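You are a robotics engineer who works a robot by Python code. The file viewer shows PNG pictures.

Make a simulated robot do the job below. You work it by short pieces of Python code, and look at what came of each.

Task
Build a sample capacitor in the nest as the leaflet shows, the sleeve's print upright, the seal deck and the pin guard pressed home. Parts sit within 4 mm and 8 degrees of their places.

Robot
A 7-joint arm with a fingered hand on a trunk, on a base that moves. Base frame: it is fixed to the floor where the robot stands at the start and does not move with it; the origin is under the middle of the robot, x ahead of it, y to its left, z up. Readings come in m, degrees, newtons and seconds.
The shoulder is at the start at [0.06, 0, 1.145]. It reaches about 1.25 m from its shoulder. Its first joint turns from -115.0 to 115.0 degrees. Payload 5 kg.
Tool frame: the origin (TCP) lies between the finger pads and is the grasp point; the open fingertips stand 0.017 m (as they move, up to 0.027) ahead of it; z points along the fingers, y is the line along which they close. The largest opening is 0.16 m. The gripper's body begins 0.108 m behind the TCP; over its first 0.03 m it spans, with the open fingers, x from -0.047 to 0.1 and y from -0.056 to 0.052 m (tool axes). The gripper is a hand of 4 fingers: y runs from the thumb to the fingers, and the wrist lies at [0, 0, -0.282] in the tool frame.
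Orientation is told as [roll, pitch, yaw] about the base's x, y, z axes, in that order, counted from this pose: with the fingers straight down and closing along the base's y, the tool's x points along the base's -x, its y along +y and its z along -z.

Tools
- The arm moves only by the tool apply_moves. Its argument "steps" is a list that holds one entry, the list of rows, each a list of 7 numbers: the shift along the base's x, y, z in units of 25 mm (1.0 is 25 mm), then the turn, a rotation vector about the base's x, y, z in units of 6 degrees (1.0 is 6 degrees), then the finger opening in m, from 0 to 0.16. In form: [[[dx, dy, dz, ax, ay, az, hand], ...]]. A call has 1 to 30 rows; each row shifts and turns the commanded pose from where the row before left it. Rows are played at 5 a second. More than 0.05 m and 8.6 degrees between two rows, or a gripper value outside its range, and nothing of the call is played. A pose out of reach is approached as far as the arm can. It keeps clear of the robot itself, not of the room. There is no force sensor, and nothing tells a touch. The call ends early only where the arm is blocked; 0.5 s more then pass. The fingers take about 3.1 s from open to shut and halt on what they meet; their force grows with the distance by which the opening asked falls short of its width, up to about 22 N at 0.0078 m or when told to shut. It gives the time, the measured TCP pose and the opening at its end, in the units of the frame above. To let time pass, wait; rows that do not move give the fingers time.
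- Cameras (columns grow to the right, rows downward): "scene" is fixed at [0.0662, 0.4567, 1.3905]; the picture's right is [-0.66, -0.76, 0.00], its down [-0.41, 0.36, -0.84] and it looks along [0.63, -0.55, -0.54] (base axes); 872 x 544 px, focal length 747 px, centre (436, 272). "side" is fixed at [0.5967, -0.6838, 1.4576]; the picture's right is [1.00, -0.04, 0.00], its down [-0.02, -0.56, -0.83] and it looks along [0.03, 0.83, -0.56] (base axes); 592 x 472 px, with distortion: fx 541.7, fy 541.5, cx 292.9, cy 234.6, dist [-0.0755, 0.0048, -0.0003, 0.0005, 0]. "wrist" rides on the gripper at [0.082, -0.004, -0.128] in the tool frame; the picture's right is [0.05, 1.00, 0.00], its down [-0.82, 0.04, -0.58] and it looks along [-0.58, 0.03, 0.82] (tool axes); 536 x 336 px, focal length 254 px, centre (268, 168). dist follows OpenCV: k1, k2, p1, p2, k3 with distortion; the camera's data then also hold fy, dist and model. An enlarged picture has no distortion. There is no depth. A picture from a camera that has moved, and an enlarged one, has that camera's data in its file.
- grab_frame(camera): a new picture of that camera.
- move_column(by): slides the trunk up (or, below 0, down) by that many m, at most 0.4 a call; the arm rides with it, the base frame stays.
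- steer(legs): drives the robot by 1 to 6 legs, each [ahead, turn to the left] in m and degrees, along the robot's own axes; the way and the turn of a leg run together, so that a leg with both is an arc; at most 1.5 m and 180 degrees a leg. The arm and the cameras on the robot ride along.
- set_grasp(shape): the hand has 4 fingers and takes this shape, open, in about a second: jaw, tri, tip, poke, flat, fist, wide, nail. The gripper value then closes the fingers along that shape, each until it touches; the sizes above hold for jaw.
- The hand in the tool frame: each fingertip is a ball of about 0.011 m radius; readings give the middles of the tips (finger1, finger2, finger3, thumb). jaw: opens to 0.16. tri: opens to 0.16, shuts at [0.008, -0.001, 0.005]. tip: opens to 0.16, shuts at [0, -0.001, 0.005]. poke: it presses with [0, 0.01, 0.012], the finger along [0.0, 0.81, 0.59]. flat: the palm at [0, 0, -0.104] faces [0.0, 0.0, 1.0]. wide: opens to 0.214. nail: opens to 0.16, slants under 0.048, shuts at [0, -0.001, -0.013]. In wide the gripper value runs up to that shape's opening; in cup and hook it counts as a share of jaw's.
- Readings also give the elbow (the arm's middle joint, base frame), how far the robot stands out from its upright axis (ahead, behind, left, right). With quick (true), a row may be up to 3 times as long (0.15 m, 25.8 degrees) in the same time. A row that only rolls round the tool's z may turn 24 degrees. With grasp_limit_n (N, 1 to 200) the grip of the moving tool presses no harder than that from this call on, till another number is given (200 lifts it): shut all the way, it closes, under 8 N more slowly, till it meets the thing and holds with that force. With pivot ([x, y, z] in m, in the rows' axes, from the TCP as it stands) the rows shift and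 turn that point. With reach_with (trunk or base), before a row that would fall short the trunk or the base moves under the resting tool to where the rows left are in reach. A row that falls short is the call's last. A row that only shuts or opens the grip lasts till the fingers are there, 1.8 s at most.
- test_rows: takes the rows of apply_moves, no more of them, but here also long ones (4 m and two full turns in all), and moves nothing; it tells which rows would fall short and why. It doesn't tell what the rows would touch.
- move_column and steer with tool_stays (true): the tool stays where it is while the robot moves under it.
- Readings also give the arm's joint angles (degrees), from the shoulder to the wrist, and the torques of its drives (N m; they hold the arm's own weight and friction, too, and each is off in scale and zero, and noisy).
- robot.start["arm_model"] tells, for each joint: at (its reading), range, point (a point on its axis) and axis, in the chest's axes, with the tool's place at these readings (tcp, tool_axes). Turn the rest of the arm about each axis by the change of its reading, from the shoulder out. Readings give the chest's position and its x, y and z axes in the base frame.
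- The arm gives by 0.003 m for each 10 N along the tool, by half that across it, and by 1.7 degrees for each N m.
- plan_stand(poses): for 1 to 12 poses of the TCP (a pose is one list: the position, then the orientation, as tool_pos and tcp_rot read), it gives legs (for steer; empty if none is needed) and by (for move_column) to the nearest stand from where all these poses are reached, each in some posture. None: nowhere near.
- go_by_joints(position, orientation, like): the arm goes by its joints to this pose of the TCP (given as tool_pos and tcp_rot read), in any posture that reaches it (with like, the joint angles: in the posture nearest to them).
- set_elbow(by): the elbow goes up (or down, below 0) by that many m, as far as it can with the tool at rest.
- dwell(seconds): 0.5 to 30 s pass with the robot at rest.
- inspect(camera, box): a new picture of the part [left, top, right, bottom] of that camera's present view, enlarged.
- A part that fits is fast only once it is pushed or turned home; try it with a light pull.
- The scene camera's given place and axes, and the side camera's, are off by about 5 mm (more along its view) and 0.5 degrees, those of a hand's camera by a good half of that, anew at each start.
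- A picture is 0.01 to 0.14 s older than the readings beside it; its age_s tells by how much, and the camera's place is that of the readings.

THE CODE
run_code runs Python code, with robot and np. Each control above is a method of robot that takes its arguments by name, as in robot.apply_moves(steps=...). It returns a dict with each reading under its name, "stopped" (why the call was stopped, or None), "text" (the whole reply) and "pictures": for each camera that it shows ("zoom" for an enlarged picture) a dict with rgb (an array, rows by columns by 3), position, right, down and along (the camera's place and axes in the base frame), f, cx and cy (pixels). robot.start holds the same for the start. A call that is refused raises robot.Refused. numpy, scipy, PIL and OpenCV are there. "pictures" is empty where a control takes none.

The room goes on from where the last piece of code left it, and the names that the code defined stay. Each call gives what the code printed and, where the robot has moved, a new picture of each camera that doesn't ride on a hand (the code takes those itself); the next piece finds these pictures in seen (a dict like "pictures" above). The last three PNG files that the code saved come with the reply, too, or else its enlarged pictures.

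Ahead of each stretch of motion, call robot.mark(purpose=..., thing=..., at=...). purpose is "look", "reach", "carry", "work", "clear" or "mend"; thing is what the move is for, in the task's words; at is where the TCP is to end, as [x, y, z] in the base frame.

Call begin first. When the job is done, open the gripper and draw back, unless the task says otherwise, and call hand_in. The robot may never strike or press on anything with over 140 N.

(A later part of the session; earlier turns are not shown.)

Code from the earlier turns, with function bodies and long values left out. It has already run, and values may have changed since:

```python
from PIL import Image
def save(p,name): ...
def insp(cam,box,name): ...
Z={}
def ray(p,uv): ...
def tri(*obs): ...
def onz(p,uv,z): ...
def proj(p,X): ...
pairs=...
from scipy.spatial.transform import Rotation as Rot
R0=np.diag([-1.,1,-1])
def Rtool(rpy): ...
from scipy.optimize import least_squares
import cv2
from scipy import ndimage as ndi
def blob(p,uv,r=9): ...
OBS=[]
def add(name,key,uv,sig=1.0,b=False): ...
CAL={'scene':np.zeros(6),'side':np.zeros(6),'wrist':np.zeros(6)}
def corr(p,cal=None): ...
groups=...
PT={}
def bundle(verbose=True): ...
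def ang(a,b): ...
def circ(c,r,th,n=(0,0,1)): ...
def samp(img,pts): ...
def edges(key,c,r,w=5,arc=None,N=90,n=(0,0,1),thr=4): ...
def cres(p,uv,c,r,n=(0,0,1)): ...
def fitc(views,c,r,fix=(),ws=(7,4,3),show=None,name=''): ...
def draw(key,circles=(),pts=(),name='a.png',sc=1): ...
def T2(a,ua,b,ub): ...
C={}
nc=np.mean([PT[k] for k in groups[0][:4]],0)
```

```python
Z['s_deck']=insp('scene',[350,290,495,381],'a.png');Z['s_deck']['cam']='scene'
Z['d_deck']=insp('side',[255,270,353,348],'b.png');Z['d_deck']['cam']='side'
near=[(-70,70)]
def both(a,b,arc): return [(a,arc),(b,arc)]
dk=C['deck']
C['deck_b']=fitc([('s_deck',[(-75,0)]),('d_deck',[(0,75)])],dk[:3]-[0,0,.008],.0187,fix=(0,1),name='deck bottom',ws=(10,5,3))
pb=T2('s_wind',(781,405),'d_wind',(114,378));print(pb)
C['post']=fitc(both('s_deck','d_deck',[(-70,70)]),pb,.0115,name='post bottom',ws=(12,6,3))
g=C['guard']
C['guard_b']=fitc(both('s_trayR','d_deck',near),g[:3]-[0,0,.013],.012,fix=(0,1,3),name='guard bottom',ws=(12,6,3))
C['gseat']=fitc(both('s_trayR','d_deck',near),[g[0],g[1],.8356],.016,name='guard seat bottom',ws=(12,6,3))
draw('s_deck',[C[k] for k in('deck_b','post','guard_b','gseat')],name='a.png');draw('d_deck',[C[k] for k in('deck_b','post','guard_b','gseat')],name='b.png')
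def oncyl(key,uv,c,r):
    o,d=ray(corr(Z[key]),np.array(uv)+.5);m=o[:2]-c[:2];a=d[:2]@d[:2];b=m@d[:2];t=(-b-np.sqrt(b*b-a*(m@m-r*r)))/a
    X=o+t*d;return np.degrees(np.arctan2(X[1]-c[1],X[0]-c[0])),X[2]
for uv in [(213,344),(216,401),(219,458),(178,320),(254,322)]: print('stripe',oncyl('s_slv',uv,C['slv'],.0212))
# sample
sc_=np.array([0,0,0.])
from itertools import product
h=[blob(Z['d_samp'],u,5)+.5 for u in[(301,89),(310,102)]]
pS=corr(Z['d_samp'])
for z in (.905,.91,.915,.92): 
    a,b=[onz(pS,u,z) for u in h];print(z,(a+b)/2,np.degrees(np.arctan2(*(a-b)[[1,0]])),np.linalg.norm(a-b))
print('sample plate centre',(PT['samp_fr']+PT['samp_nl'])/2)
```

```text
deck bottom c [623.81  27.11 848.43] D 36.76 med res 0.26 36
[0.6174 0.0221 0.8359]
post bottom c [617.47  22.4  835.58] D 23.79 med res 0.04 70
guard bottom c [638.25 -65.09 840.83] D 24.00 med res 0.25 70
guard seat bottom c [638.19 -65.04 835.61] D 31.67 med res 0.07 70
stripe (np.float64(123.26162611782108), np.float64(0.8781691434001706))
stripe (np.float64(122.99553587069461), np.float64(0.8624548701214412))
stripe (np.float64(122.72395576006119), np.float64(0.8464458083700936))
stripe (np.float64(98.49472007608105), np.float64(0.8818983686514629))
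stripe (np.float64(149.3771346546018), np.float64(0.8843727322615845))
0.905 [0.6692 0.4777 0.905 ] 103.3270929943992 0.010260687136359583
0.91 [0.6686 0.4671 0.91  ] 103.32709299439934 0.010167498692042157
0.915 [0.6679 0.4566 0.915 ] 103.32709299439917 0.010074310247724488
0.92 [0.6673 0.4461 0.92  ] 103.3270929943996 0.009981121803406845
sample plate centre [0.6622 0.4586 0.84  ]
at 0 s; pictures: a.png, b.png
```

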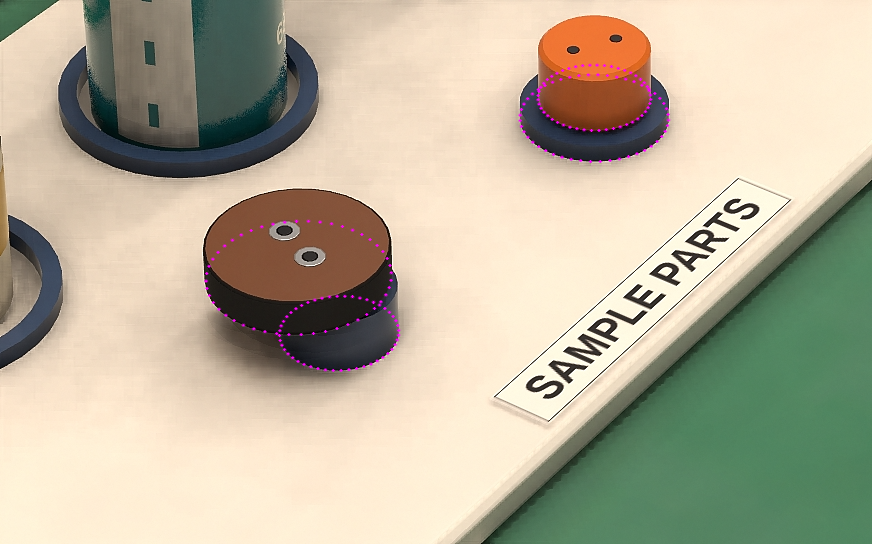

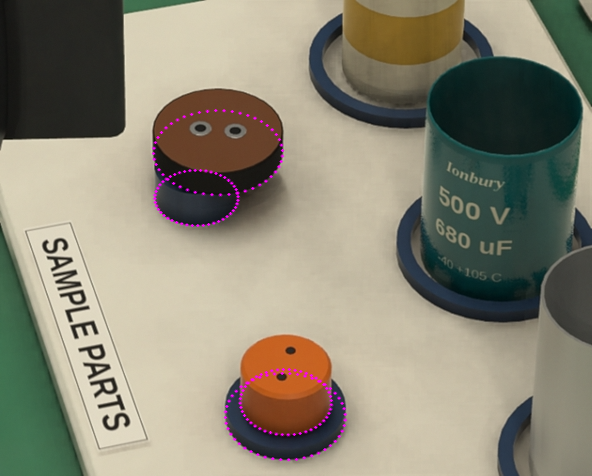

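```python
robot.mark(purpose='reach',thing='sleeve',at=[0.7006,-0.0042,0.879])
S=robot.set_grasp(shape='tip');print(S['text'])
a=insp('scene',[540,0,800,190],'a.png')
W0=robot.grab_frame(camera='wrist')['pictures']['wrist'];save(W0,'b.png')
for yaw in (-45,-30,0,13):
    d=(np.array([0.7006,-0.0042,0.93])-S['tool_pos'])/0.025
    print(yaw,robot.test_rows(steps=[[[*d,0,0,yaw/6,0.07]]])['text'])
```

```text
time: 0.9
tool_pos: [0.533, -0.3526, 1.0572]
tcp_rot: [-0.1, 0.0, 0.0]
finger_gap: 0.1598
shape: tip
fingertips: [[0.03, 0.1242, -0.0142], [-0.0004, 0.0893, 0.0073], [-0.0297, 0.1232, -0.0144], [-0.0002, -0.0928, 0.0036]]
joint angles: [59.5, 21.6, 27.7, 110.3, -12.7, 51.0, -115.5]
joint torques: [0.98, -21.59, 3.95, -13.51, 0.32, 0.19, 0.04]
elbow: [0.19, -0.1806, 1.5959]
trunk travel left (down, up): [-0.5, 0.49]
robot x, y, heading: [0.0011, -0.0003, 0.1]
stands out: [0.599, 0.31, 0.35, 0.461]
chest position: [-0.0001, -0.0002, 1.1455]
chest axes: [[1.0, 0.0, -0.0001], [0.0, 1.0, 0.0001], [0.0001, -0.0001, 1.0]]
-45 every row is in reach
fingertips at the last pose, as now bent (base frame): [[0.766, 0.105, 0.943], [0.763, 0.06, 0.922], [0.809, 0.062, 0.943], [0.634, -0.07, 0.925]]
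-30 every row is in reach
fingertips at the last pose, as now bent (base frame): [[0.736, 0.118, 0.943], [0.745, 0.074, 0.922], [0.788, 0.088, 0.943], [0.653, -0.085, 0.925]]
0 every row is in reach
fingertips at the last pose, as now bent (base frame): [[0.67, 0.12, 0.943], [0.7, 0.086, 0.922], [0.73, 0.12, 0.943], [0.7, -0.097, 0.925]]
13 every row is in reach
fingertips at the last pose, as now bent (base frame): [[0.643, 0.11, 0.943], [0.68, 0.084, 0.922], [0.701, 0.123, 0.943], [0.721, -0.095, 0.925]]
at 1 s; pictures: scene, side, a.png, b.png
```

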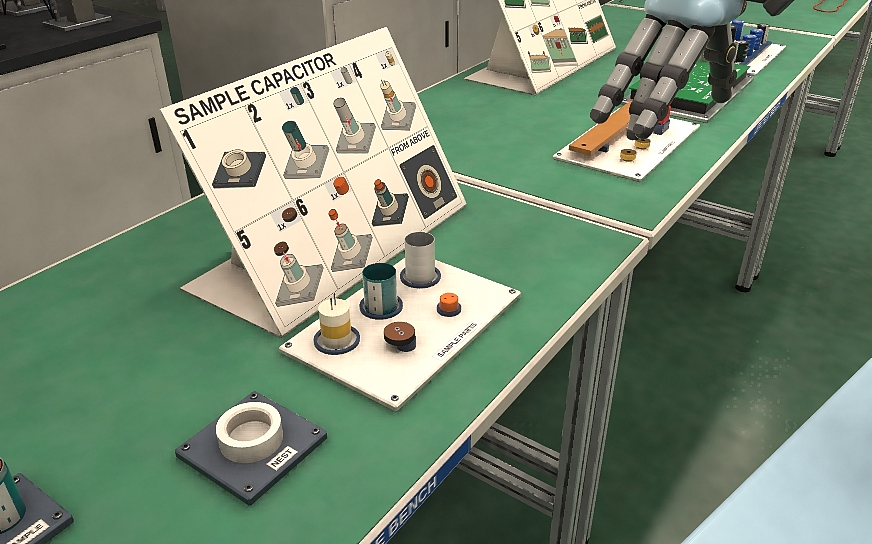

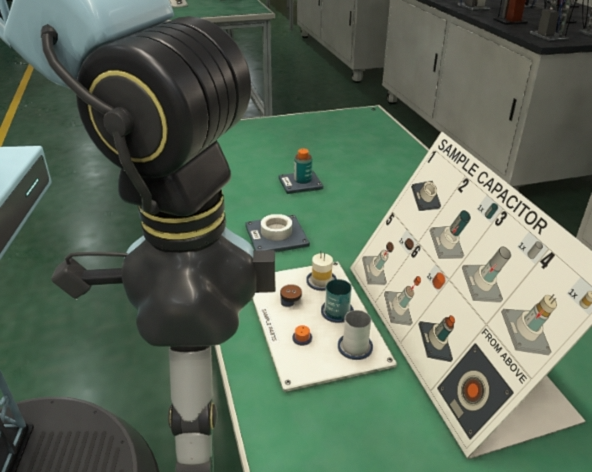

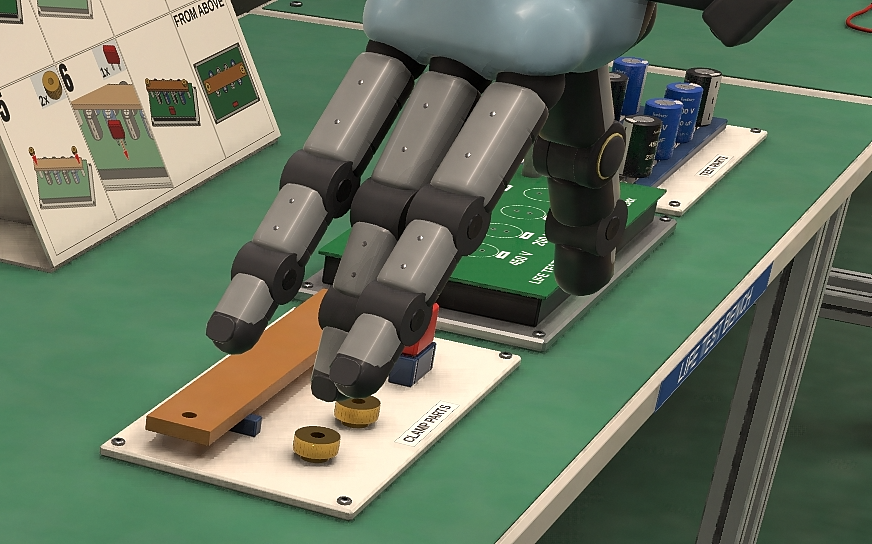

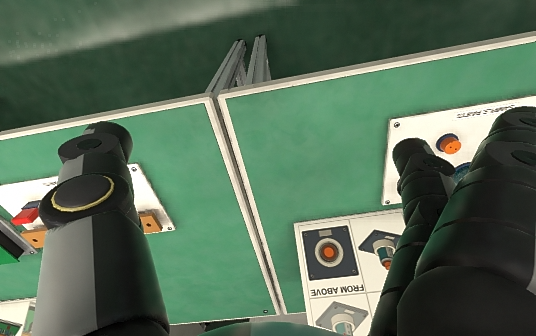

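```python
sc0=dict(robot.start['pictures']['scene']);sc0['cam']='scene';Z['s0']=sc0
pc=corr(sc0)
Z['d_leaf']=insp('side',[340,120,592,472],'a.png');Z['d_leaf']['cam']='side'
b1=onz(pc,(283,335),.8296);b2=onz(pc,(466,206),.8296)
t1=T2('s0',(162,108),'d_leaf',(378,17));print(b1,b2,t1)
nL=np.cross(b2-b1,t1-b1);nL/=np.linalg.norm(nL);nL*=np.sign(nL[2]);print(nL)
def leafd(X): return (np.asarray(X)-b1)@nL
HP=np.array([[.03,.124,-.014],[-.03,.124,-.014],[-.03,.09,-.06],[-.04,.05,-.11],[-.04,-.05,-.11],[0,-.05,0]])
for yaw in(-30,-20,-10,0,13):
    print(yaw,np.round(leafd(np.array([.7006,-.0042,.885])+HP@Rtool([0,0,yaw]).T)*1000))
CMD={'p':np.array(S['tool_pos'],float),'yaw':0.0,'hand':0.16}
def path(wps,v=0.034,w=7.0,rad=0.03,hand=None,hfrac=(0,1),yaw=None,yfrac=(0,1),nmin=2):
    # smooth path through the corners wps (rounded), eased in and out
    P=[CMD['p']]+[np.array(q,float) for q in wps];pts=[P[0]]
    for i in range(1,len(P)-1):
        a,b,c=P[i-1],P[i],P[i+1];la,lc=np.linalg.norm(b-a),np.linalg.norm(c-b)
        ra=min(rad,la*(.9 if i==1 else .5));rc=min(rad,lc*(.9 if i==len(P)-2 else .5))
        s0=b+(a-b)/la*ra;s1=b+(c-b)/lc*rc
        for t in np.linspace(0,1,15): pts.append((1-t)**2*s0+2*t*(1-t)*b+t*t*s1)
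    pts.append(P[-1]);pts=np.array(pts);L=np.r_[0,np.cumsum(np.linalg.norm(np.diff(pts,axis=0),axis=1))]
    y0=CMD['yaw'];y1=y0 if yaw is None else yaw;h0=CMD['hand'];h1=h0 if hand is None else hand
    for n in range(nmin,31):
        u=np.linspace(0,1,n+1);u=.25*u+.75*(1-np.cos(np.pi*u))/2
        Q=np.stack([np.interp(u*L[-1],L,pts[:,k]) for k in range(3)],1)
        fy=np.clip((u-yfrac[0])/(yfrac[1]-yfrac[0]),0,1);Y=y0+(y1-y0)*fy
        Hh=h0+(h1-h0)*np.clip((u-hfrac[0])/(hfrac[1]-hfrac[0]),0,1)
        if np.linalg.norm(np.diff(Q,axis=0),axis=1).max()<=v and abs(np.diff(Y)).max()<=w: break
    rows=[[*((Q[i+1]-Q[i])/.025),0,0,(Y[i+1]-Y[i])/6,float(Hh[i+1])] for i in range(n)]
    return [[float(x) for x in r] for r in rows]
def play(rows,**kw):
    global S
    S=robot.apply_moves(steps=[rows],**kw);a=np.array(rows)
    CMD['p']=CMD['p']+a[:,:3].sum(0)*.025;CMD['yaw']+=a[:,5].sum()*6;CMD['hand']=a[-1,6]
    print('rows',len(rows),'stopped',S['stopped'],'t',S['time'],'cmd',CMD['p'],round(CMD['yaw'],2),'meas',S['tool_pos'],S['tcp_rot'],'gap',S['finger_gap'])
    print('  tips',S['fingertips'][1],S['fingertips'][3],'joints',S['joint angles'])
    return S
def shot(key,cam,box=None,name=None):
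    p=dict(robot.inspect(camera=cam,box=[int(b) for b in box])['pictures']['zoom'] if box is not None else robot.grab_frame(camera=cam)['pictures'][cam])
    p['cam']=cam;p['tcp']=np.array(S['tool_pos']);p['rot']=np.array(S['tcp_rot']);p['tips']=np.array(S['fingertips']);Z[key]=p
    if name: save(p,name)
    return p
rows=path([[.66,-.06,1.0],[.7006,-.0042,.945]],yaw=-5,hand=.068,hfrac=(0,.8),rad=.08)
print(np.round(rows,2));print(robot.test_rows(steps=[rows])['text'])
```

```text
[0.7407 0.1179 0.8296] [ 0.8383 -0.2831  0.8296] [0.8796 0.1555 1.0913]
[-0.8515 -0.2073  0.4817]
-30 [ 37.  -1.  42.  83. 144. 116.]
-20 [ 54.  11.  49.  86. 134. 110.]
-10 [ 73.  25.  59.  89. 125. 104.]
0 [ 93.  42.  71.  95. 115.  96.]
13 [118.  65.  88. 104. 105.  87.]
[[ 0.13  0.29 -0.06  0.    0.   -0.02  0.16]
 [ 0.2   0.45 -0.09  0.    0.   -0.03  0.15]
 [ 0.27  0.61 -0.12  0.    0.   -0.03  0.15]
 [ 0.33  0.76 -0.15  0.    0.   -0.04  0.14]
 [ 0.38  0.89 -0.17  0.    0.   -0.05  0.14]
 [ 0.43  1.   -0.19  0.    0.   -0.06  0.13]
 [ 0.47  1.08 -0.21  0.    0.   -0.06  0.12]
 [ 0.49  1.14 -0.22  0.    0.   -0.06  0.11]
 [ 0.51  1.17 -0.23  0.    0.   -0.07  0.1 ]
 [ 0.51  1.17 -0.23  0.    0.   -0.07  0.09]
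 [ 0.5   1.12 -0.26  0.    0.   -0.06  0.08]
 [ 0.5   1.03 -0.35  0.    0.   -0.06  0.08]
 [ 0.48  0.9  -0.42  0.    0.   -0.06  0.07]
 [ 0.44  0.75 -0.45  0.    0.   -0.05  0.07]
 [ 0.38  0.6  -0.44  0.    0.   -0.04  0.07]
 [ 0.31  0.46 -0.39  0.    0.   -0.03  0.07]
 [ 0.23  0.32 -0.31  0.    0.   -0.03  0.07]
 [ 0.15  0.2  -0.2   0.    0.   -0.02  0.07]]
every row is in reach
fingertips at the last pose, as now bent (base frame): [[0.681, 0.122, 0.958], [0.708, 0.085, 0.937], [0.74, 0.117, 0.958], [0.692, -0.097, 0.94]]
at 1 s; pictures: scene, side, a.png
```

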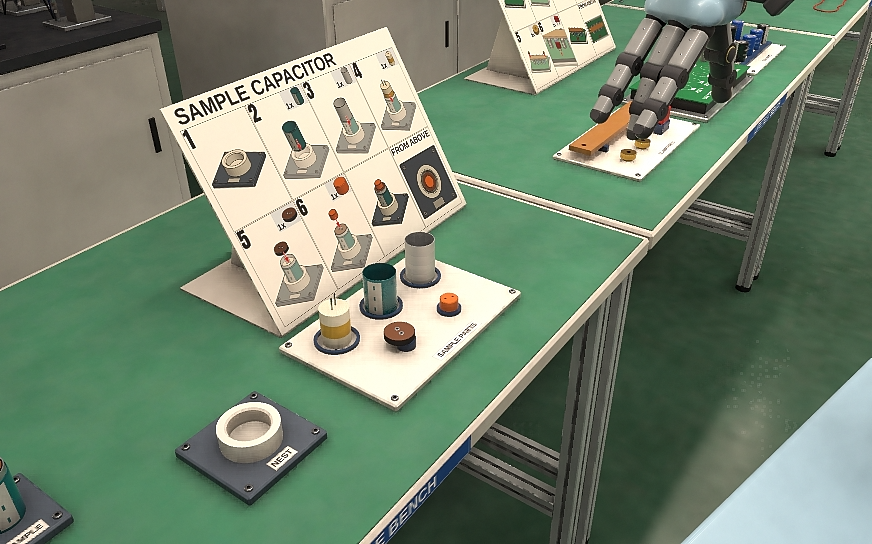

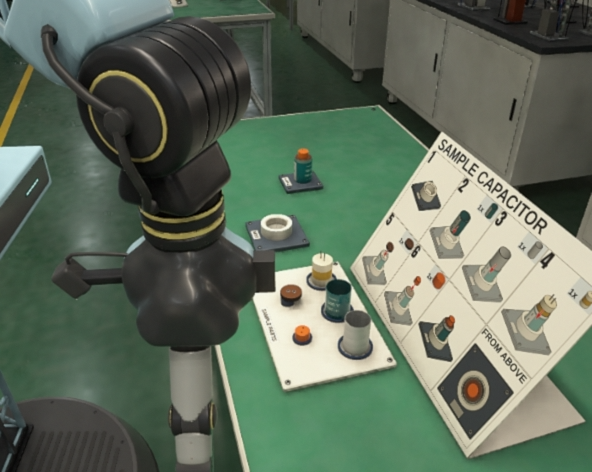

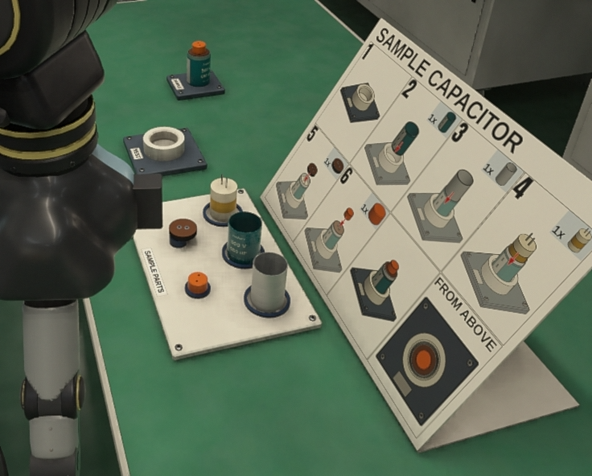

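```python
shot('w0_a','wrist',[375,105,475,168],'w0a.png')
shot('s_h0','scene',[580,20,725,111]);shot('s_h0b','scene',[580,60,725,151],'h0b.png')
robot.mark(purpose='reach',thing='sleeve',at=[0.7006,-0.0042,0.885])
play(path([[.675,-.04,0.995],[.7006,-.0042,.935]],yaw=0,hand=.066,hfrac=(0,.8),rad=.08,v=.038))
shot('w1','wrist',None,'a.png')
```

```text
rows 16 stopped None t 4.7 cmd [ 0.7006 -0.0042  0.935 ] 0.0 meas [0.7006, -0.0051, 0.9341] [-0.1, 0.0, 0.0] gap 0.0659
  tips [-0.0004, 0.0423, 0.0063] [0.0008, -0.0451, 0.0038] joints [20.0, 35.7, 25.8, 106.6, -22.0, 42.7, -72.1]
at 5 s; pictures: scene, side, w0a.png, h0b.png, a.png
```

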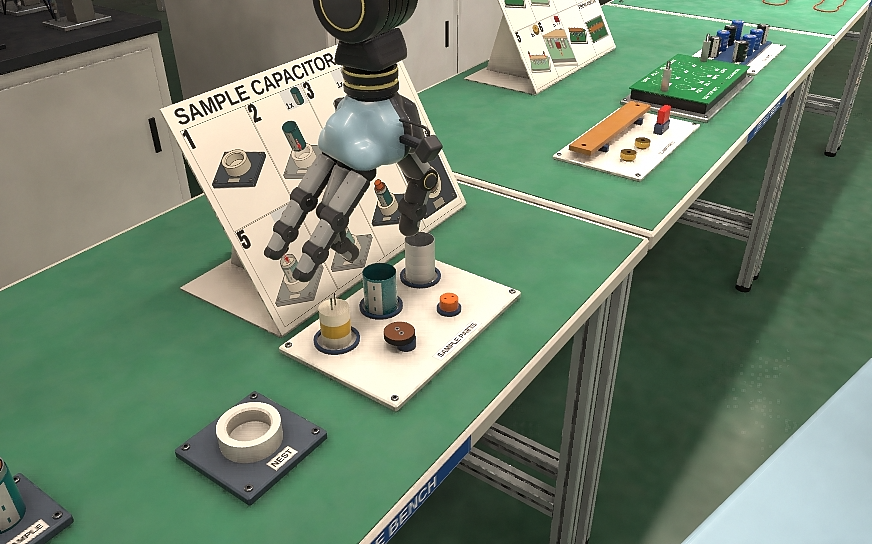

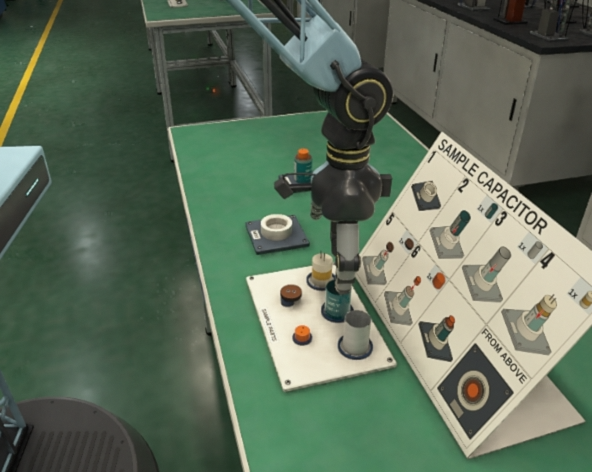

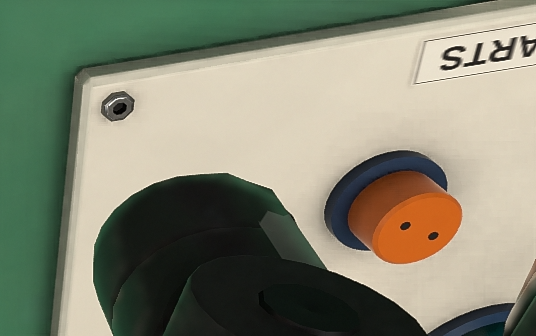

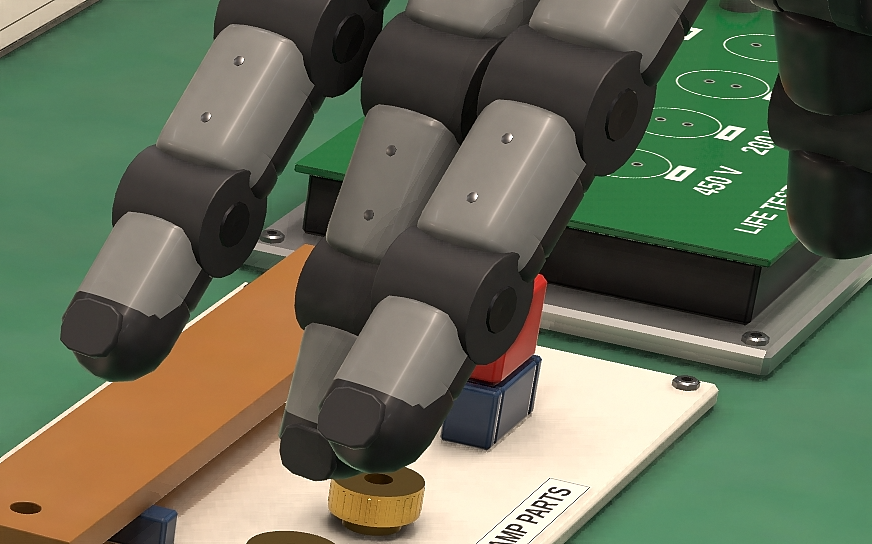

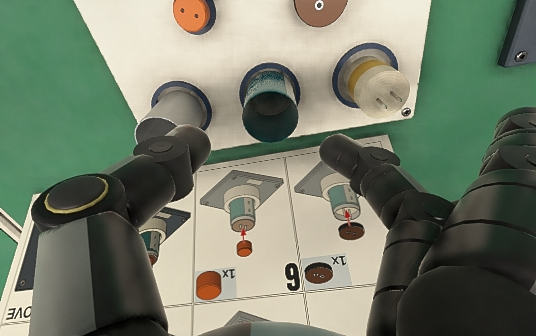

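```python
def around(key,cam,X,half,name=None):
    # enlarged picture around a point of the room
    p=dict(robot.grab_frame(camera=cam)['pictures'][cam]);p['cam']=cam
    u=proj(corr(p),X);H,Wd=p['rgb'].shape[:2]
    if cam=='side':
        xy=(u-[p['cx'],p['cy']])/p['f'];r2=xy@xy;u=xy*(1+p['dist'][0]*r2+p['dist'][1]*r2*r2)*p['f']+[p['cx'],p['cy']]
    hw=half;hh=half*H/Wd
    l=np.clip(u[0]-hw,0,Wd-2*hw);t=np.clip(u[1]-hh,0,H-2*hh)
    return shot(key,cam,[round(l),round(t),round(l+2*hw),round(t+2*hh)],name)
def mont(keys,name,cols=2):
    ims=[Z[k]['rgb'].astype(np.uint8) if isinstance(k,str) else k for k in keys];h=max(i.shape[0] for i in ims);w=max(i.shape[1] for i in ims)
    rws=(len(ims)+cols-1)//cols;M=np.zeros((h*rws,w*cols,3),np.uint8)
    for i,im in enumerate(ims): M[(i//cols)*h:(i//cols)*h+im.shape[0],(i%cols)*w:(i%cols)*w+im.shape[1]]=im
    Image.fromarray(M).save(name)
around('w1_g','wrist',PT['guard1'],45);around('w1_d','wrist',PT['deckh1'],45);around('w1_p','wrist',PT['pinA_tip'],45);around('w1_n','wrist',PT['nest_scr_fr'],45)
mont(['w1_g','w1_d','w1_p','w1_n'],'a.png')
for k,ns in {'w0_a':['tray_nr','guard1','guard2'],'w1_g':['guard1','guard2'],'w1_d':['deckh1','deckh2'],'w1_p':['pinA_tip','pinB_tip','tray_fl'],'w1_n':['nest_scr_fr']}.items():
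    print(k,[(n,np.round(proj(corr(Z[k]),PT[n]))) for n in ns])
shot('w1_f','wrist',[160,80,380,218],'b.png')
shot('s_h1','scene',[255,195,400,286],'c.png')
```

```text
w0_a [('tray_nr', array([119., 125.])), ('guard1', array([434., 253.])), ('guard2', array([406., 243.]))]
w1_g [('guard1', array([270., 118.])), ('guard2', array([185.,  85.]))]
w1_d [('deckh1', array([266.,  55.])), ('deckh2', array([294., -48.]))]
w1_p [('pinA_tip', array([268., 168.])), ('pinB_tip', array([180., 211.])), ('tray_fl', array([309., 228.]))]
w1_n [('nest_scr_fr', array([457., 169.]))]
at 5 s; pictures: a.png, b.png, c.png
```

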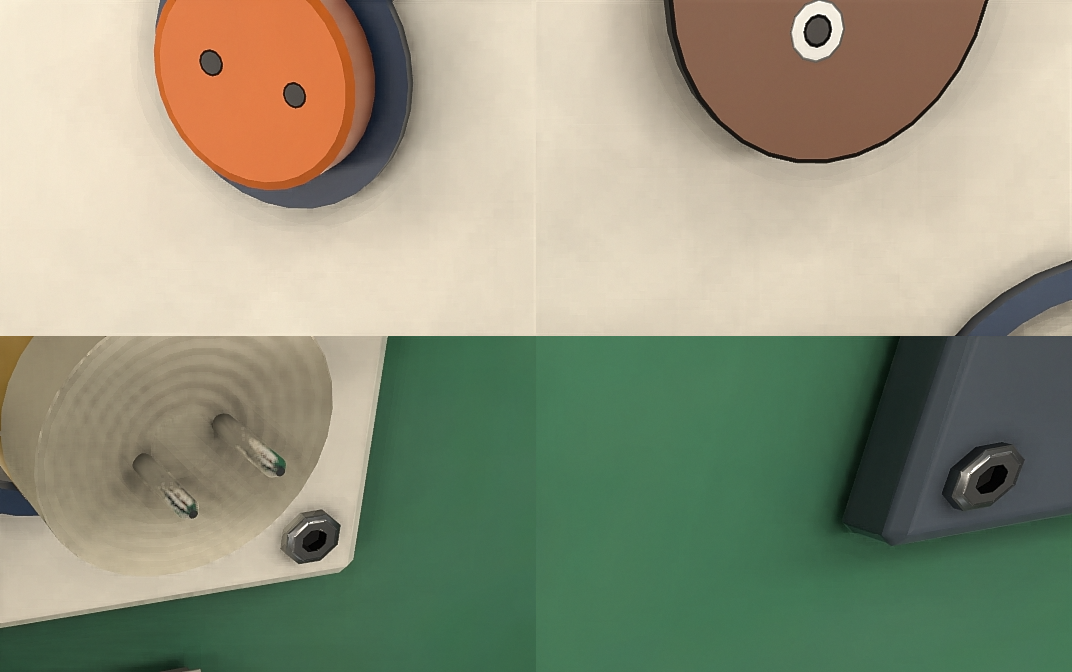

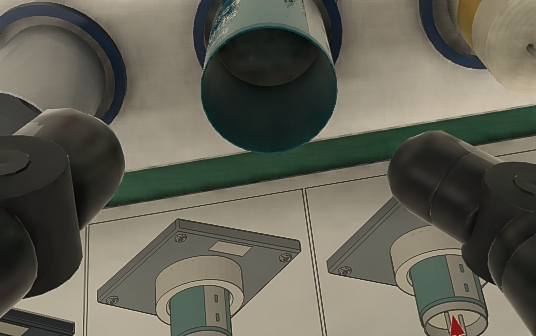

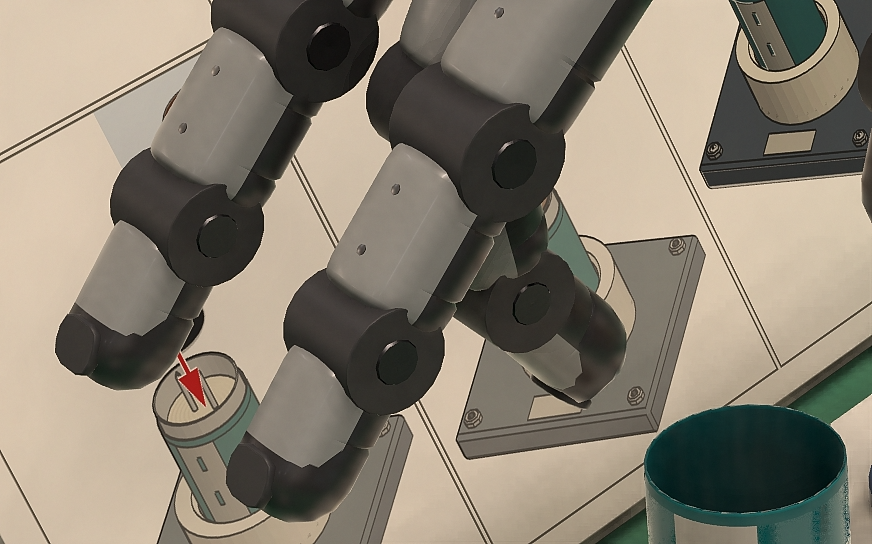

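```python
def Bm(p):
    B=np.stack([p['right'],p['down'],p['along']],1).astype(float);U,_,Vt=np.linalg.svd(B);return U@Vt
for k in('w0_a','w1','w1_g'): 
    p=Z[k];R=Rtool(p['rot']);print(k,R.T@(p['position']-p['tcp']),np.degrees(Rot.from_matrix(R.T@Bm(p)).as_rotvec()))
p=Z['w1'];RTC=Rtool(p['rot']).T@Bm(p);TTC=Rtool(p['rot']).T@(p['position']-p['tcp'])
for k in('w0_a','s_h0','s_h0b'): Z[k]['stop']=0
for k in('w1','w1_g','w1_d','w1_p','w1_n','w1_f','s_h1'): Z[k]['stop']=1
STOP=1
add('tray_nr','w0_a',(119,107),1.5);add('guard1','w0_a',(433,236),1,True);add('guard2','w0_a',(405,226),1,True)
add('guard1','w1_g',(294,95),1.5);add('guard2','w1_g',(210.5,62),1.5);add('deckh1','w1_d',(817.5-536,30),1.5)
add('pinA_tip','w1_p',(280,471-336),3);add('pinB_tip','w1_p',(193,514-336),3);add('tray_fl','w1_p',(314,540-336),1.5);add('nest_scr_fr','w1_n',(991-536,479-336),1.5)
TOBS=[];TP={}
def addt(n,k,uv,s=1.5): TOBS.append((n,k,np.array(uv)+.5,s))
for n,a,b in [('f3a',(239,61),(215,71)),('f3b',(206,117),(182,128)),('f1a',(507,138),(395,189)),('f1b',(472,197),(361,250))]:
    addt(n,'s_h0b',a);addt(n,'s_h1',b);TP[n]=np.array([.03 if n[1]=='1' else -.03,.1,-.06])
DS={}
_corr=corr
def corr(p,cal=None,ds=None):
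    q=_corr(p,cal);ds=DS if ds is None else ds
    if p['cam']=='wrist' and p.get('stop') in ds:
        d=ds[p['stop']];Rd=Rot.from_rotvec(d[3:]).as_matrix()
        q['position']=p['tcp']+d[:3]+Rd@(q['position']-p['tcp'])
        for a in('right','down','along'): q[a]=Rd@q[a]
    return q
def toolpose(p,ds=None):
    ds=DS if ds is None else ds;d=ds.get(p.get('stop'),np.zeros(6))
    return p['tcp']+d[:3],Rot.from_rotvec(d[3:]).as_matrix()@Rtool(p['rot'])
def bundle(verbose=True):
    names=sorted({o[0] for o in OBS});tn=sorted(TP)
    keys={o[1] for o in OBS+TOBS};st=sorted({Z[k]['stop'] for k in keys if 'stop' in Z[k]})
    x0=np.concatenate([CAL['scene'],CAL['side'],CAL['wrist']]+[PT[n] for n in names]+[TP[n] for n in tn]+[DS.get(s,np.zeros(6)) for s in st])
    a=18+3*len(names);b=a+3*len(tn)
    def un(x): return {'scene':x[:6],'side':x[6:12],'wrist':x[12:18]},{n:x[18+3*i:21+3*i] for i,n in enumerate(names)},{n:x[a+3*i:a+3+3*i] for i,n in enumerate(tn)},{s:x[b+6*i:b+6+6*i] for i,s in enumerate(st)}
    def res(x):
        cal,P,Tp,ds=un(x);r=[];cc={k:corr(Z[k],cal,ds) for k in keys}
        for n,k,uv,s in OBS: r+=list((proj(cc[k],P[n])-uv)/s)
        for n,k,uv,s in TOBS:
            t,R=toolpose(Z[k],ds);r+=list((proj(cc[k],t+R@Tp[n])-uv)/s)
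        for c,(s_,sr) in {'scene':(.004,.4),'side':(.004,.4),'wrist':(.002,.25)}.items():
            r+=list(cal[c][:3]/(np.array([1,1,1.6])*s_))+list(cal[c][3:]/np.radians(sr))
        for s in st: r+=list(ds[s][:3]/.0003)+list(ds[s][3:]/np.radians(.07))
        for g in groups:
            g=[n for n in g if n in P];z=np.array([P[n][2] for n in g]);r+=list((z-z.mean())/0.0001)
        for c in 'ab':
            r+=[(Tp['f1'+c][0]-.03)/.0003,(Tp['f3'+c][0]+.03)/.0003]+list((Tp['f1'+c][1:]-Tp['f3'+c][1:])/.0003)
        return np.array(r)
    s=least_squares(res,x0,loss='soft_l1',f_scale=2,x_scale=0.001)
    cal,P,Tp,ds=un(s.x);CAL.update(cal);PT.update(P);TP.update(Tp);DS.update(ds)
    cov=np.linalg.inv(s.jac.T@s.jac);sd=np.sqrt(np.diag(cov))
    for c in CAL: print(c,np.round(CAL[c][:3]*1000,2),np.round(np.degrees(CAL[c][3:]),2))
    print('cost',s.cost,'sd guard1 mm',sd[18+3*names.index('guard1'):][:3]*1000,'sd wrist',sd[12:15]*1000)
    if verbose:
        for n in names: print(n,PT[n],[np.round(proj(corr(Z[k]),PT[n])-uv,1).tolist() for nn,k,uv,sg in OBS if nn==n])
        print(TP);print({s:(np.round(d[:3]*1000,2),np.round(np.degrees(d[3:]),2)) for s,d in DS.items()})
bundle()
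C['slv']=fitc(['s_slv','d_wind'],C['slv'][:3]+PT['guard1']-[0.6396,-0.0603,0.8546],.0207,name='slv')
def fing(key):
    t,R=toolpose(Z[key]);return t+Z[key]['tips']@R.T
def drawballs(key,name,extra=()):
    p=corr(Z[key]);im=np.ascontiguousarray(p['rgb'].astype(np.uint8)).copy()
    for X in fing(key):
        for u in proj(p,circ(X,.011,np.linspace(0,2*np.pi,36),X-p['position'])): cv2.circle(im,(int(u[0]*16-8),int(u[1]*16-8)),14,(255,255,0),-1,cv2.LINE_AA,4)
    for x in extra:
        for u in proj(p,circ(x[:3],x[3],np.linspace(0,2*np.pi,48))): cv2.circle(im,(int(u[0]*16-8),int(u[1]*16-8)),14,(255,0,255),-1,cv2.LINE_AA,4)
    if name: Image.fromarray(im).save(name)
    return im
around('d_h1','side',[.7,-.03,.93],50)['stop']=1
drawballs('w1_f','a.png',[C['slv']]);drawballs('s_h1','b.png',[C['slv']]);drawballs('d_h1','c.png',[C['slv']]);
```

```text
w0_a [ 0.0826 -0.0046 -0.1271] [-28.2394 -26.609   84.0787]
w1 [ 0.0823 -0.0028 -0.1283] [-28.2758 -26.6939  84.1076]
w1_g [ 0.0823 -0.0028 -0.1283] [-28.2758 -26.6939  84.1076]
scene [-1.71 -1.87 -2.72] [-0.14  0.1   0.08]
side [2.6  2.87 4.79] [-0.15 -0.11 -0.41]
wrist [-0.33  1.39  1.46] [-0.43  0.08 -0.06]
cost 15.373822472944237 sd guard1 mm [1.6395 1.8981 2.5779] sd wrist [1.8007 1.6561 2.374 ]
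deckh1 [0.63   0.0287 0.8523] [[0.6, 0.3], [0.0, -0.4], [0.2, 0.7]]
deckh2 [0.6202 0.0301 0.8523] [[0.3, 0.2], [0.4, -0.4]]
guard1 [ 0.6413 -0.0581  0.8501] [[0.0, -0.1], [0.0, -0.3], [-0.0, 0.0], [-0.1, 0.1], [-0.0, -0.1]]
guard2 [ 0.6384 -0.0677  0.8501] [[0.0, 0.2], [-0.0, -0.0], [-0.0, 0.1], [-0.0, 0.1], [-0.2, 0.1]]
nest_scr_fl [0.6363 0.2973 0.8353] [[-0.2, -0.1], [-0.2, 0.5]]
nest_scr_fr [0.6579 0.2079 0.8353] [[-0.5, -0.5], [-0.2, 0.5], [0.0, -0.3]]
nest_scr_nl [0.5472 0.2757 0.8353] [[0.2, 0.5], [0.6, 0.1]]
nest_scr_nr [0.5688 0.1863 0.8353] [[0.2, 0.4], [0.4, 0.1]]
pinA_base [0.6797 0.0853 0.8797] [[0.2, 0.3], [0.4, -0.1]]
pinA_tip [0.6793 0.0853 0.8967] [[-0.1, 0.2], [-0.9, -0.2], [-0.4, 0.8]]
pinB_base [0.685  0.0771 0.8797] [[-0.1, -0.3], [-0.3, 0.0]]
pinB_tip [0.6849 0.0771 0.8967] [[0.1, 0.3], [-0.4, -0.3], [-0.3, 0.6]]
samp_fr [0.7042 0.4396 0.8352] [[-0.8, -1.9], [-1.0, 0.1]]
samp_nl [0.6202 0.4847 0.8353] [[-0.0, 0.0]]
samp_nr [0.6348 0.4232 0.8352] [[0.3, 0.1], [0.3, -0.9]]
tray_fl [0.7123 0.1306 0.8335] [[-0.7, -1.6], [0.1, 0.3], [0.3, -2.4]]
tray_fr [ 0.7714 -0.1141  0.8335] [[-0.0, 0.0]]
tray_nl [0.5554 0.0924 0.8335] [[0.0, -0.0]]
tray_nr [ 0.6142 -0.1526  0.8335] [[-0.1, 0.6], [-0.3, 0.7], [0.1, 1.3]]
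{'f3a': array([-0.03  ,  0.1002, -0.064 ]), 'f3b': array([-0.03  ,  0.1085, -0.0549]), 'f1a': array([ 0.03  ,  0.1002, -0.0642]), 'f1b': array([ 0.0301,  0.1084, -0.055 ])}
{0: (array([-0.13, -0.07, -0.38]), array([-0.02, -0.07, -0.01])), 1: (array([0.1 , 0.06, 0.4 ]), array([0.02, 0.06, 0.03]))}
slv c [702.11  -1.44 884.95] D 41.43 med res 0.29 180
at 5 s; pictures: a.png, b.png, c.png
```

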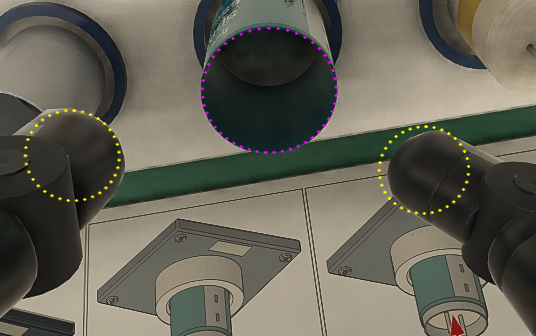

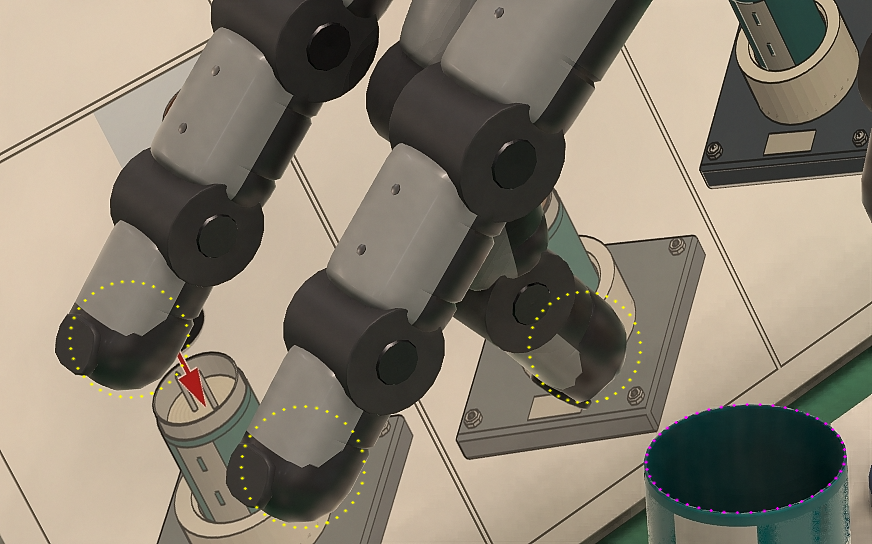

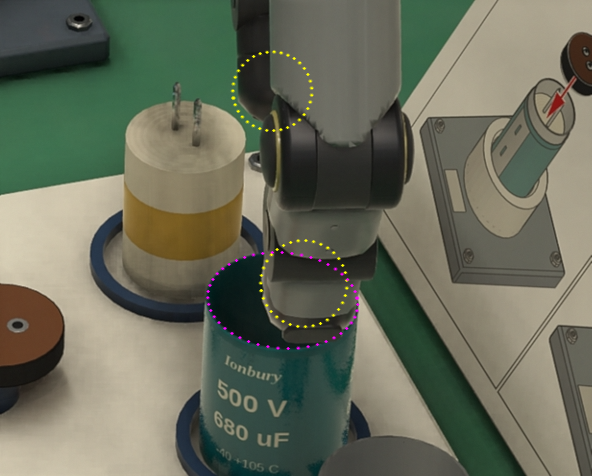

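```python
p=shot('s_h1t','scene',[330,150,530,300]);p['stop']=1
im=drawballs('s_h1t',None);pc=corr(p);t,R=toolpose(p)
for y in np.arange(-.09,-.019,.01):
    for z in np.arange(-.06,.021,.01):
        u=proj(pc,t+R@[0,y,z]);cv2.circle(im,(int(u[0]),int(u[1])),2,(255,0,0) if abs(z)<1e-6 or abs(y+.06)<1e-6 else (0,255,255),-1)
Image.fromarray(im).save('a.png')
```

```text
at 5 s; pictures: a.png
```

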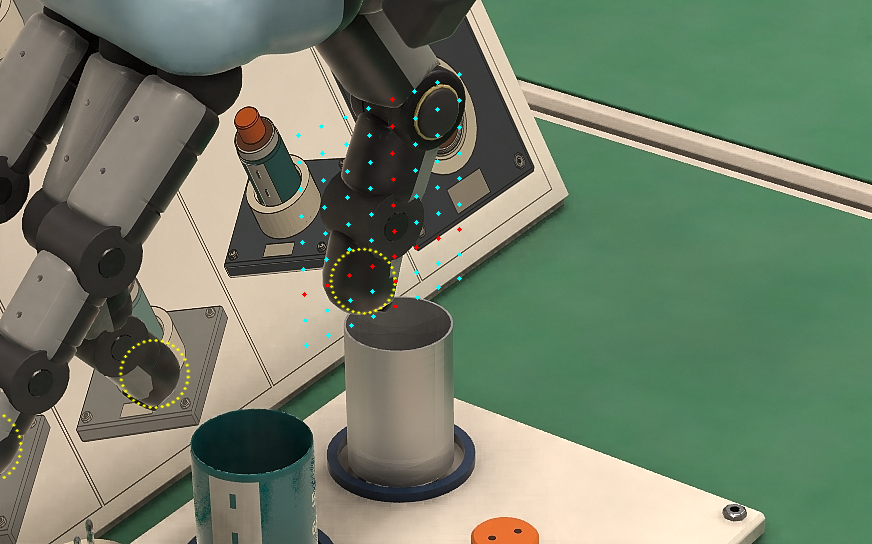

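```python
TTC0=np.array([.082,-.004,-.128])
HIST=[]
def newstop():
    global STOP
    STOP+=1
    p=robot.grab_frame(camera='wrist')['pictures']['wrist'];R=Bm(p)@RTC.T
    a=np.array(S['tool_pos']);b=p['position']-R@TTC0
    print('stop',STOP,'tool_pos-cmd',np.round((a-CMD['p'])*1000,1),'cam-cmd',np.round((b-CMD['p'])*1000,1),'rot',np.round(Rot.from_matrix(R@R0).as_euler('xyz',degrees=True),2))
    HIST.append((STOP,CMD['p'].copy(),a,b))
_shot=shot
def shot(key,cam,box=None,name=None):
    p=_shot(key,cam,box,name);p['stop']=STOP;return p
play(path([[.7025,-.0012,.915],[.7025,-.0012,.882]],hand=.056,hfrac=(0,.6),rad=.02,v=.014))
newstop()
shot('w2_f','wrist',[178,100,358,213]);around('s_h2','scene',[.702,0,.88],75);around('d_h2','side',[.702,0,.875],50)
drawballs('w2_f','a.png',[C['slv']]);drawballs('s_h2','b.png',[C['slv']]);drawballs('d_h2','c.png',[C['slv']]);
```

```text
rows 6 stopped None t 6.3 cmd [ 0.7025 -0.0012  0.882 ] 0.0 meas [0.7026, -0.0012, 0.8809] [-0.1, 0.0, 0.0] gap 0.0561
  tips [0.0, 0.0394, 0.0064] [0.0001, -0.0408, 0.0038] joints [18.0, 40.1, 23.4, 106.8, -24.4, 38.1, -70.0]
stop 2 tool_pos-cmd [ 0.1 -0.  -1.1] cam-cmd [-0.1  0.2 -0.8] rot [-0.14 -0.02 -0.06]
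at 6 s; pictures: scene, side, a.png, b.png, c.png
```

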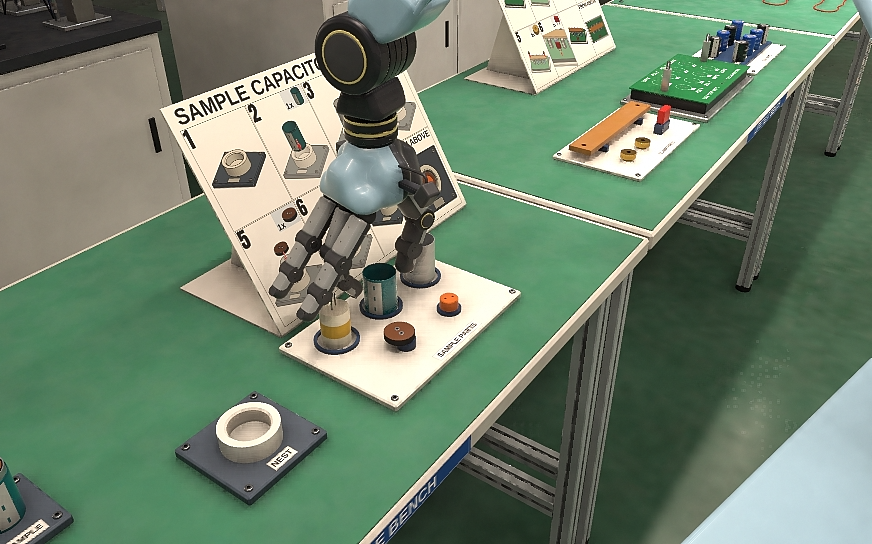

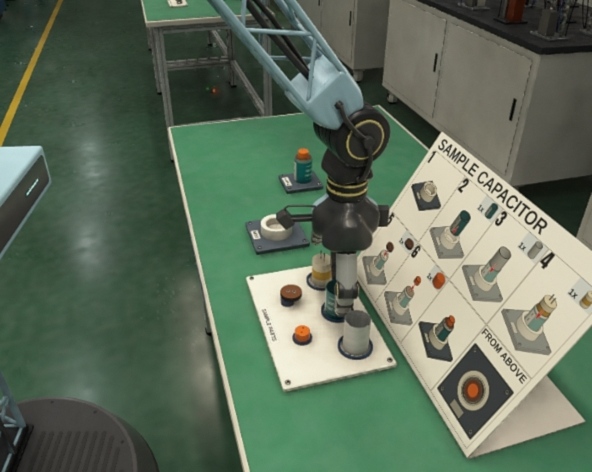

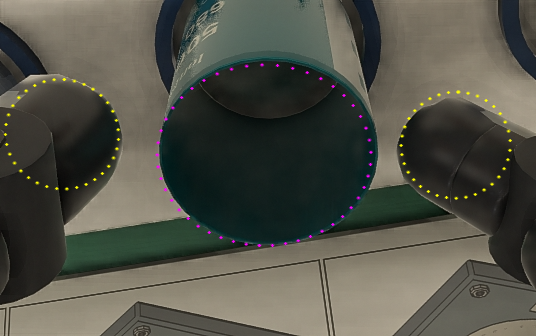

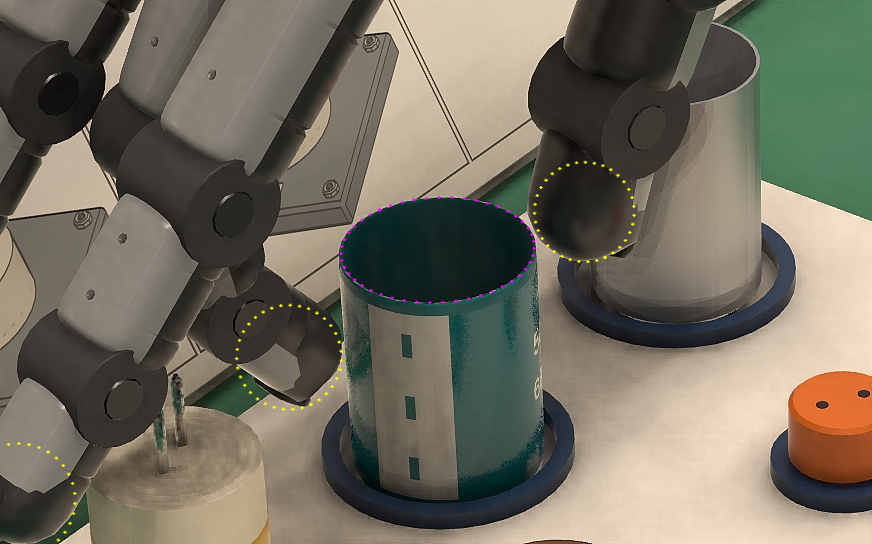

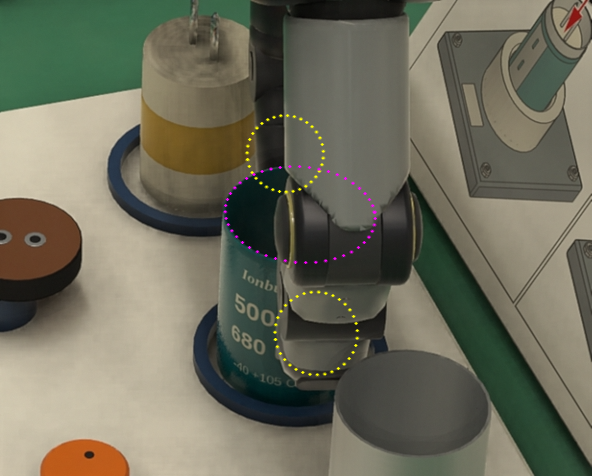

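```python
play([[-.02,.068,0,0,0,0,.052],[0,0,0,0,0,0,0.0]],grasp_limit_n=7)
newstop()
shot('w3_f','wrist',[178,100,358,213]);around('s_h3','scene',[.702,0,.88],75)
drawballs('w3_f','a.png',[C['slv']]);drawballs('s_h3','b.png',[C['slv']]);
```

```text
rows 2 stopped None t 8.1 cmd [0.702  0.0005 0.882 ] 0.0 meas [0.7015, 0.0009, 0.8804] [0.0, 0.0, 0.0] gap 0.0394
  tips [0.0, 0.0291, 0.0054] [0.0, -0.0338, 0.0037] joints [17.8, 40.1, 23.4, 106.9, -24.4, 38.0, -69.9]
stop 3 tool_pos-cmd [-0.5  0.4 -1.6] cam-cmd [-0.8  0.6 -0.9] rot [-0.08  0.07  0.01]
at 8 s; pictures: scene, side, a.png, b.png
```

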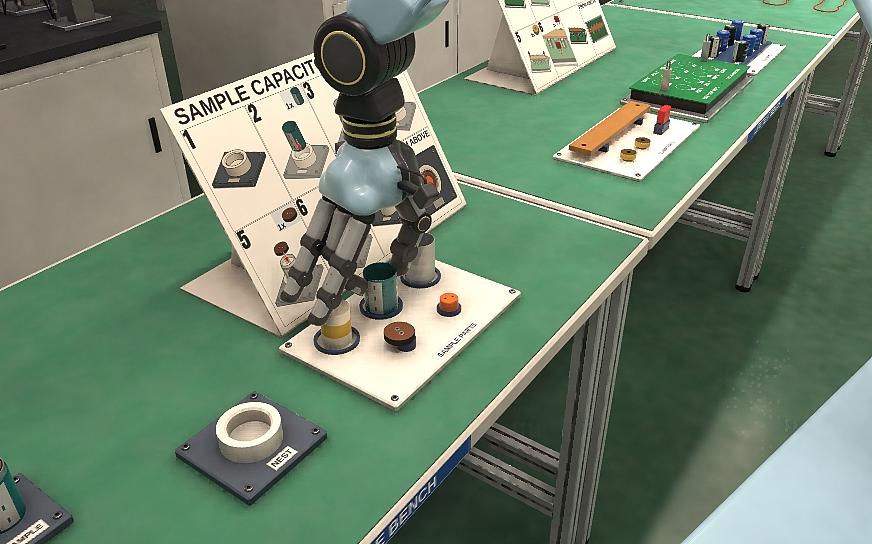

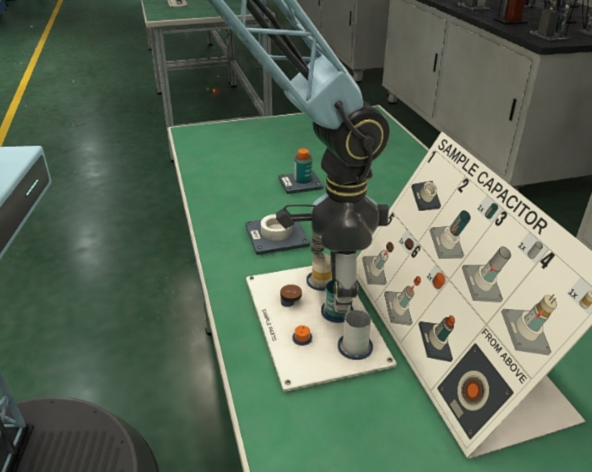

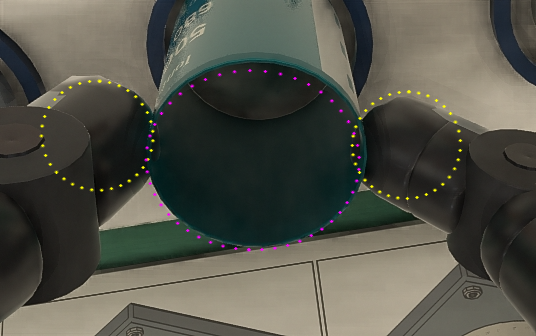

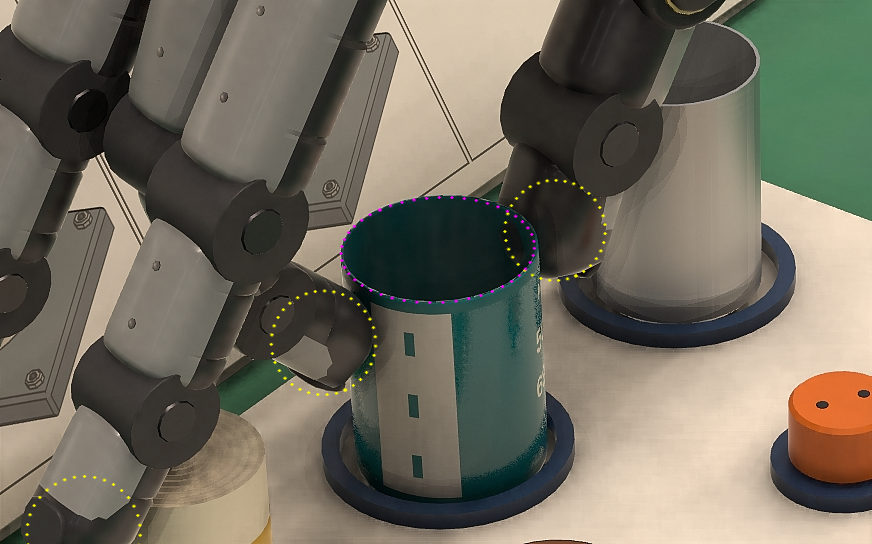

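```python
print(S['text']);print(fing('w3_f'));print(Z['w2_f']['tips'])
shot('w3','wrist',None,'a.png');around('s_w3','scene',[.682,.081,.87],75,'b.png');around('d_w3','side',[.682,.081,.88],50,'c.png')
```

```text
time: 8.1
tool_pos: [0.7015, 0.0009, 0.8804]
tcp_rot: [0.0, 0.0, 0.0]
finger_gap: 0.0394
shape: tip
fingertips: [[0.0303, 0.109, -0.0009], [0.0, 0.0291, 0.0054], [-0.0296, 0.1073, -0.0016], [0.0, -0.0338, 0.0037]]
joint angles: [17.8, 40.1, 23.4, 106.9, -24.4, 38.0, -69.9]
joint torques: [2.2, -27.17, 5.3, -12.16, 0.13, 0.16, 0.11]
elbow: [0.3992, -0.0901, 1.5007]
joints allow a turn about the tool's z of: [310.0, -130.0]
trunk travel left (down, up): [-0.5, 0.49]
robot x, y, heading: [0.0011, -0.0003, 0.1]
stands out: [0.768, 0.31, 0.35, 0.35]
chest position: [-0.0001, -0.0, 1.1455]
chest axes: [[1.0, 0.0, -0.0001], [0.0, 1.0, -0.0001], [0.0001, 0.0001, 1.0]]
[[ 0.6712  0.1099  0.8813]
 [ 0.7015  0.03    0.875 ]
 [ 0.7311  0.1082  0.882 ]
 [ 0.7015 -0.0329  0.8767]]
[[ 0.0289  0.1234 -0.013 ]
 [ 0.      0.0394  0.0064]
 [-0.0305  0.123  -0.0127]
 [ 0.0001 -0.0408  0.0038]]
at 8 s; pictures: a.png, b.png, c.png
```

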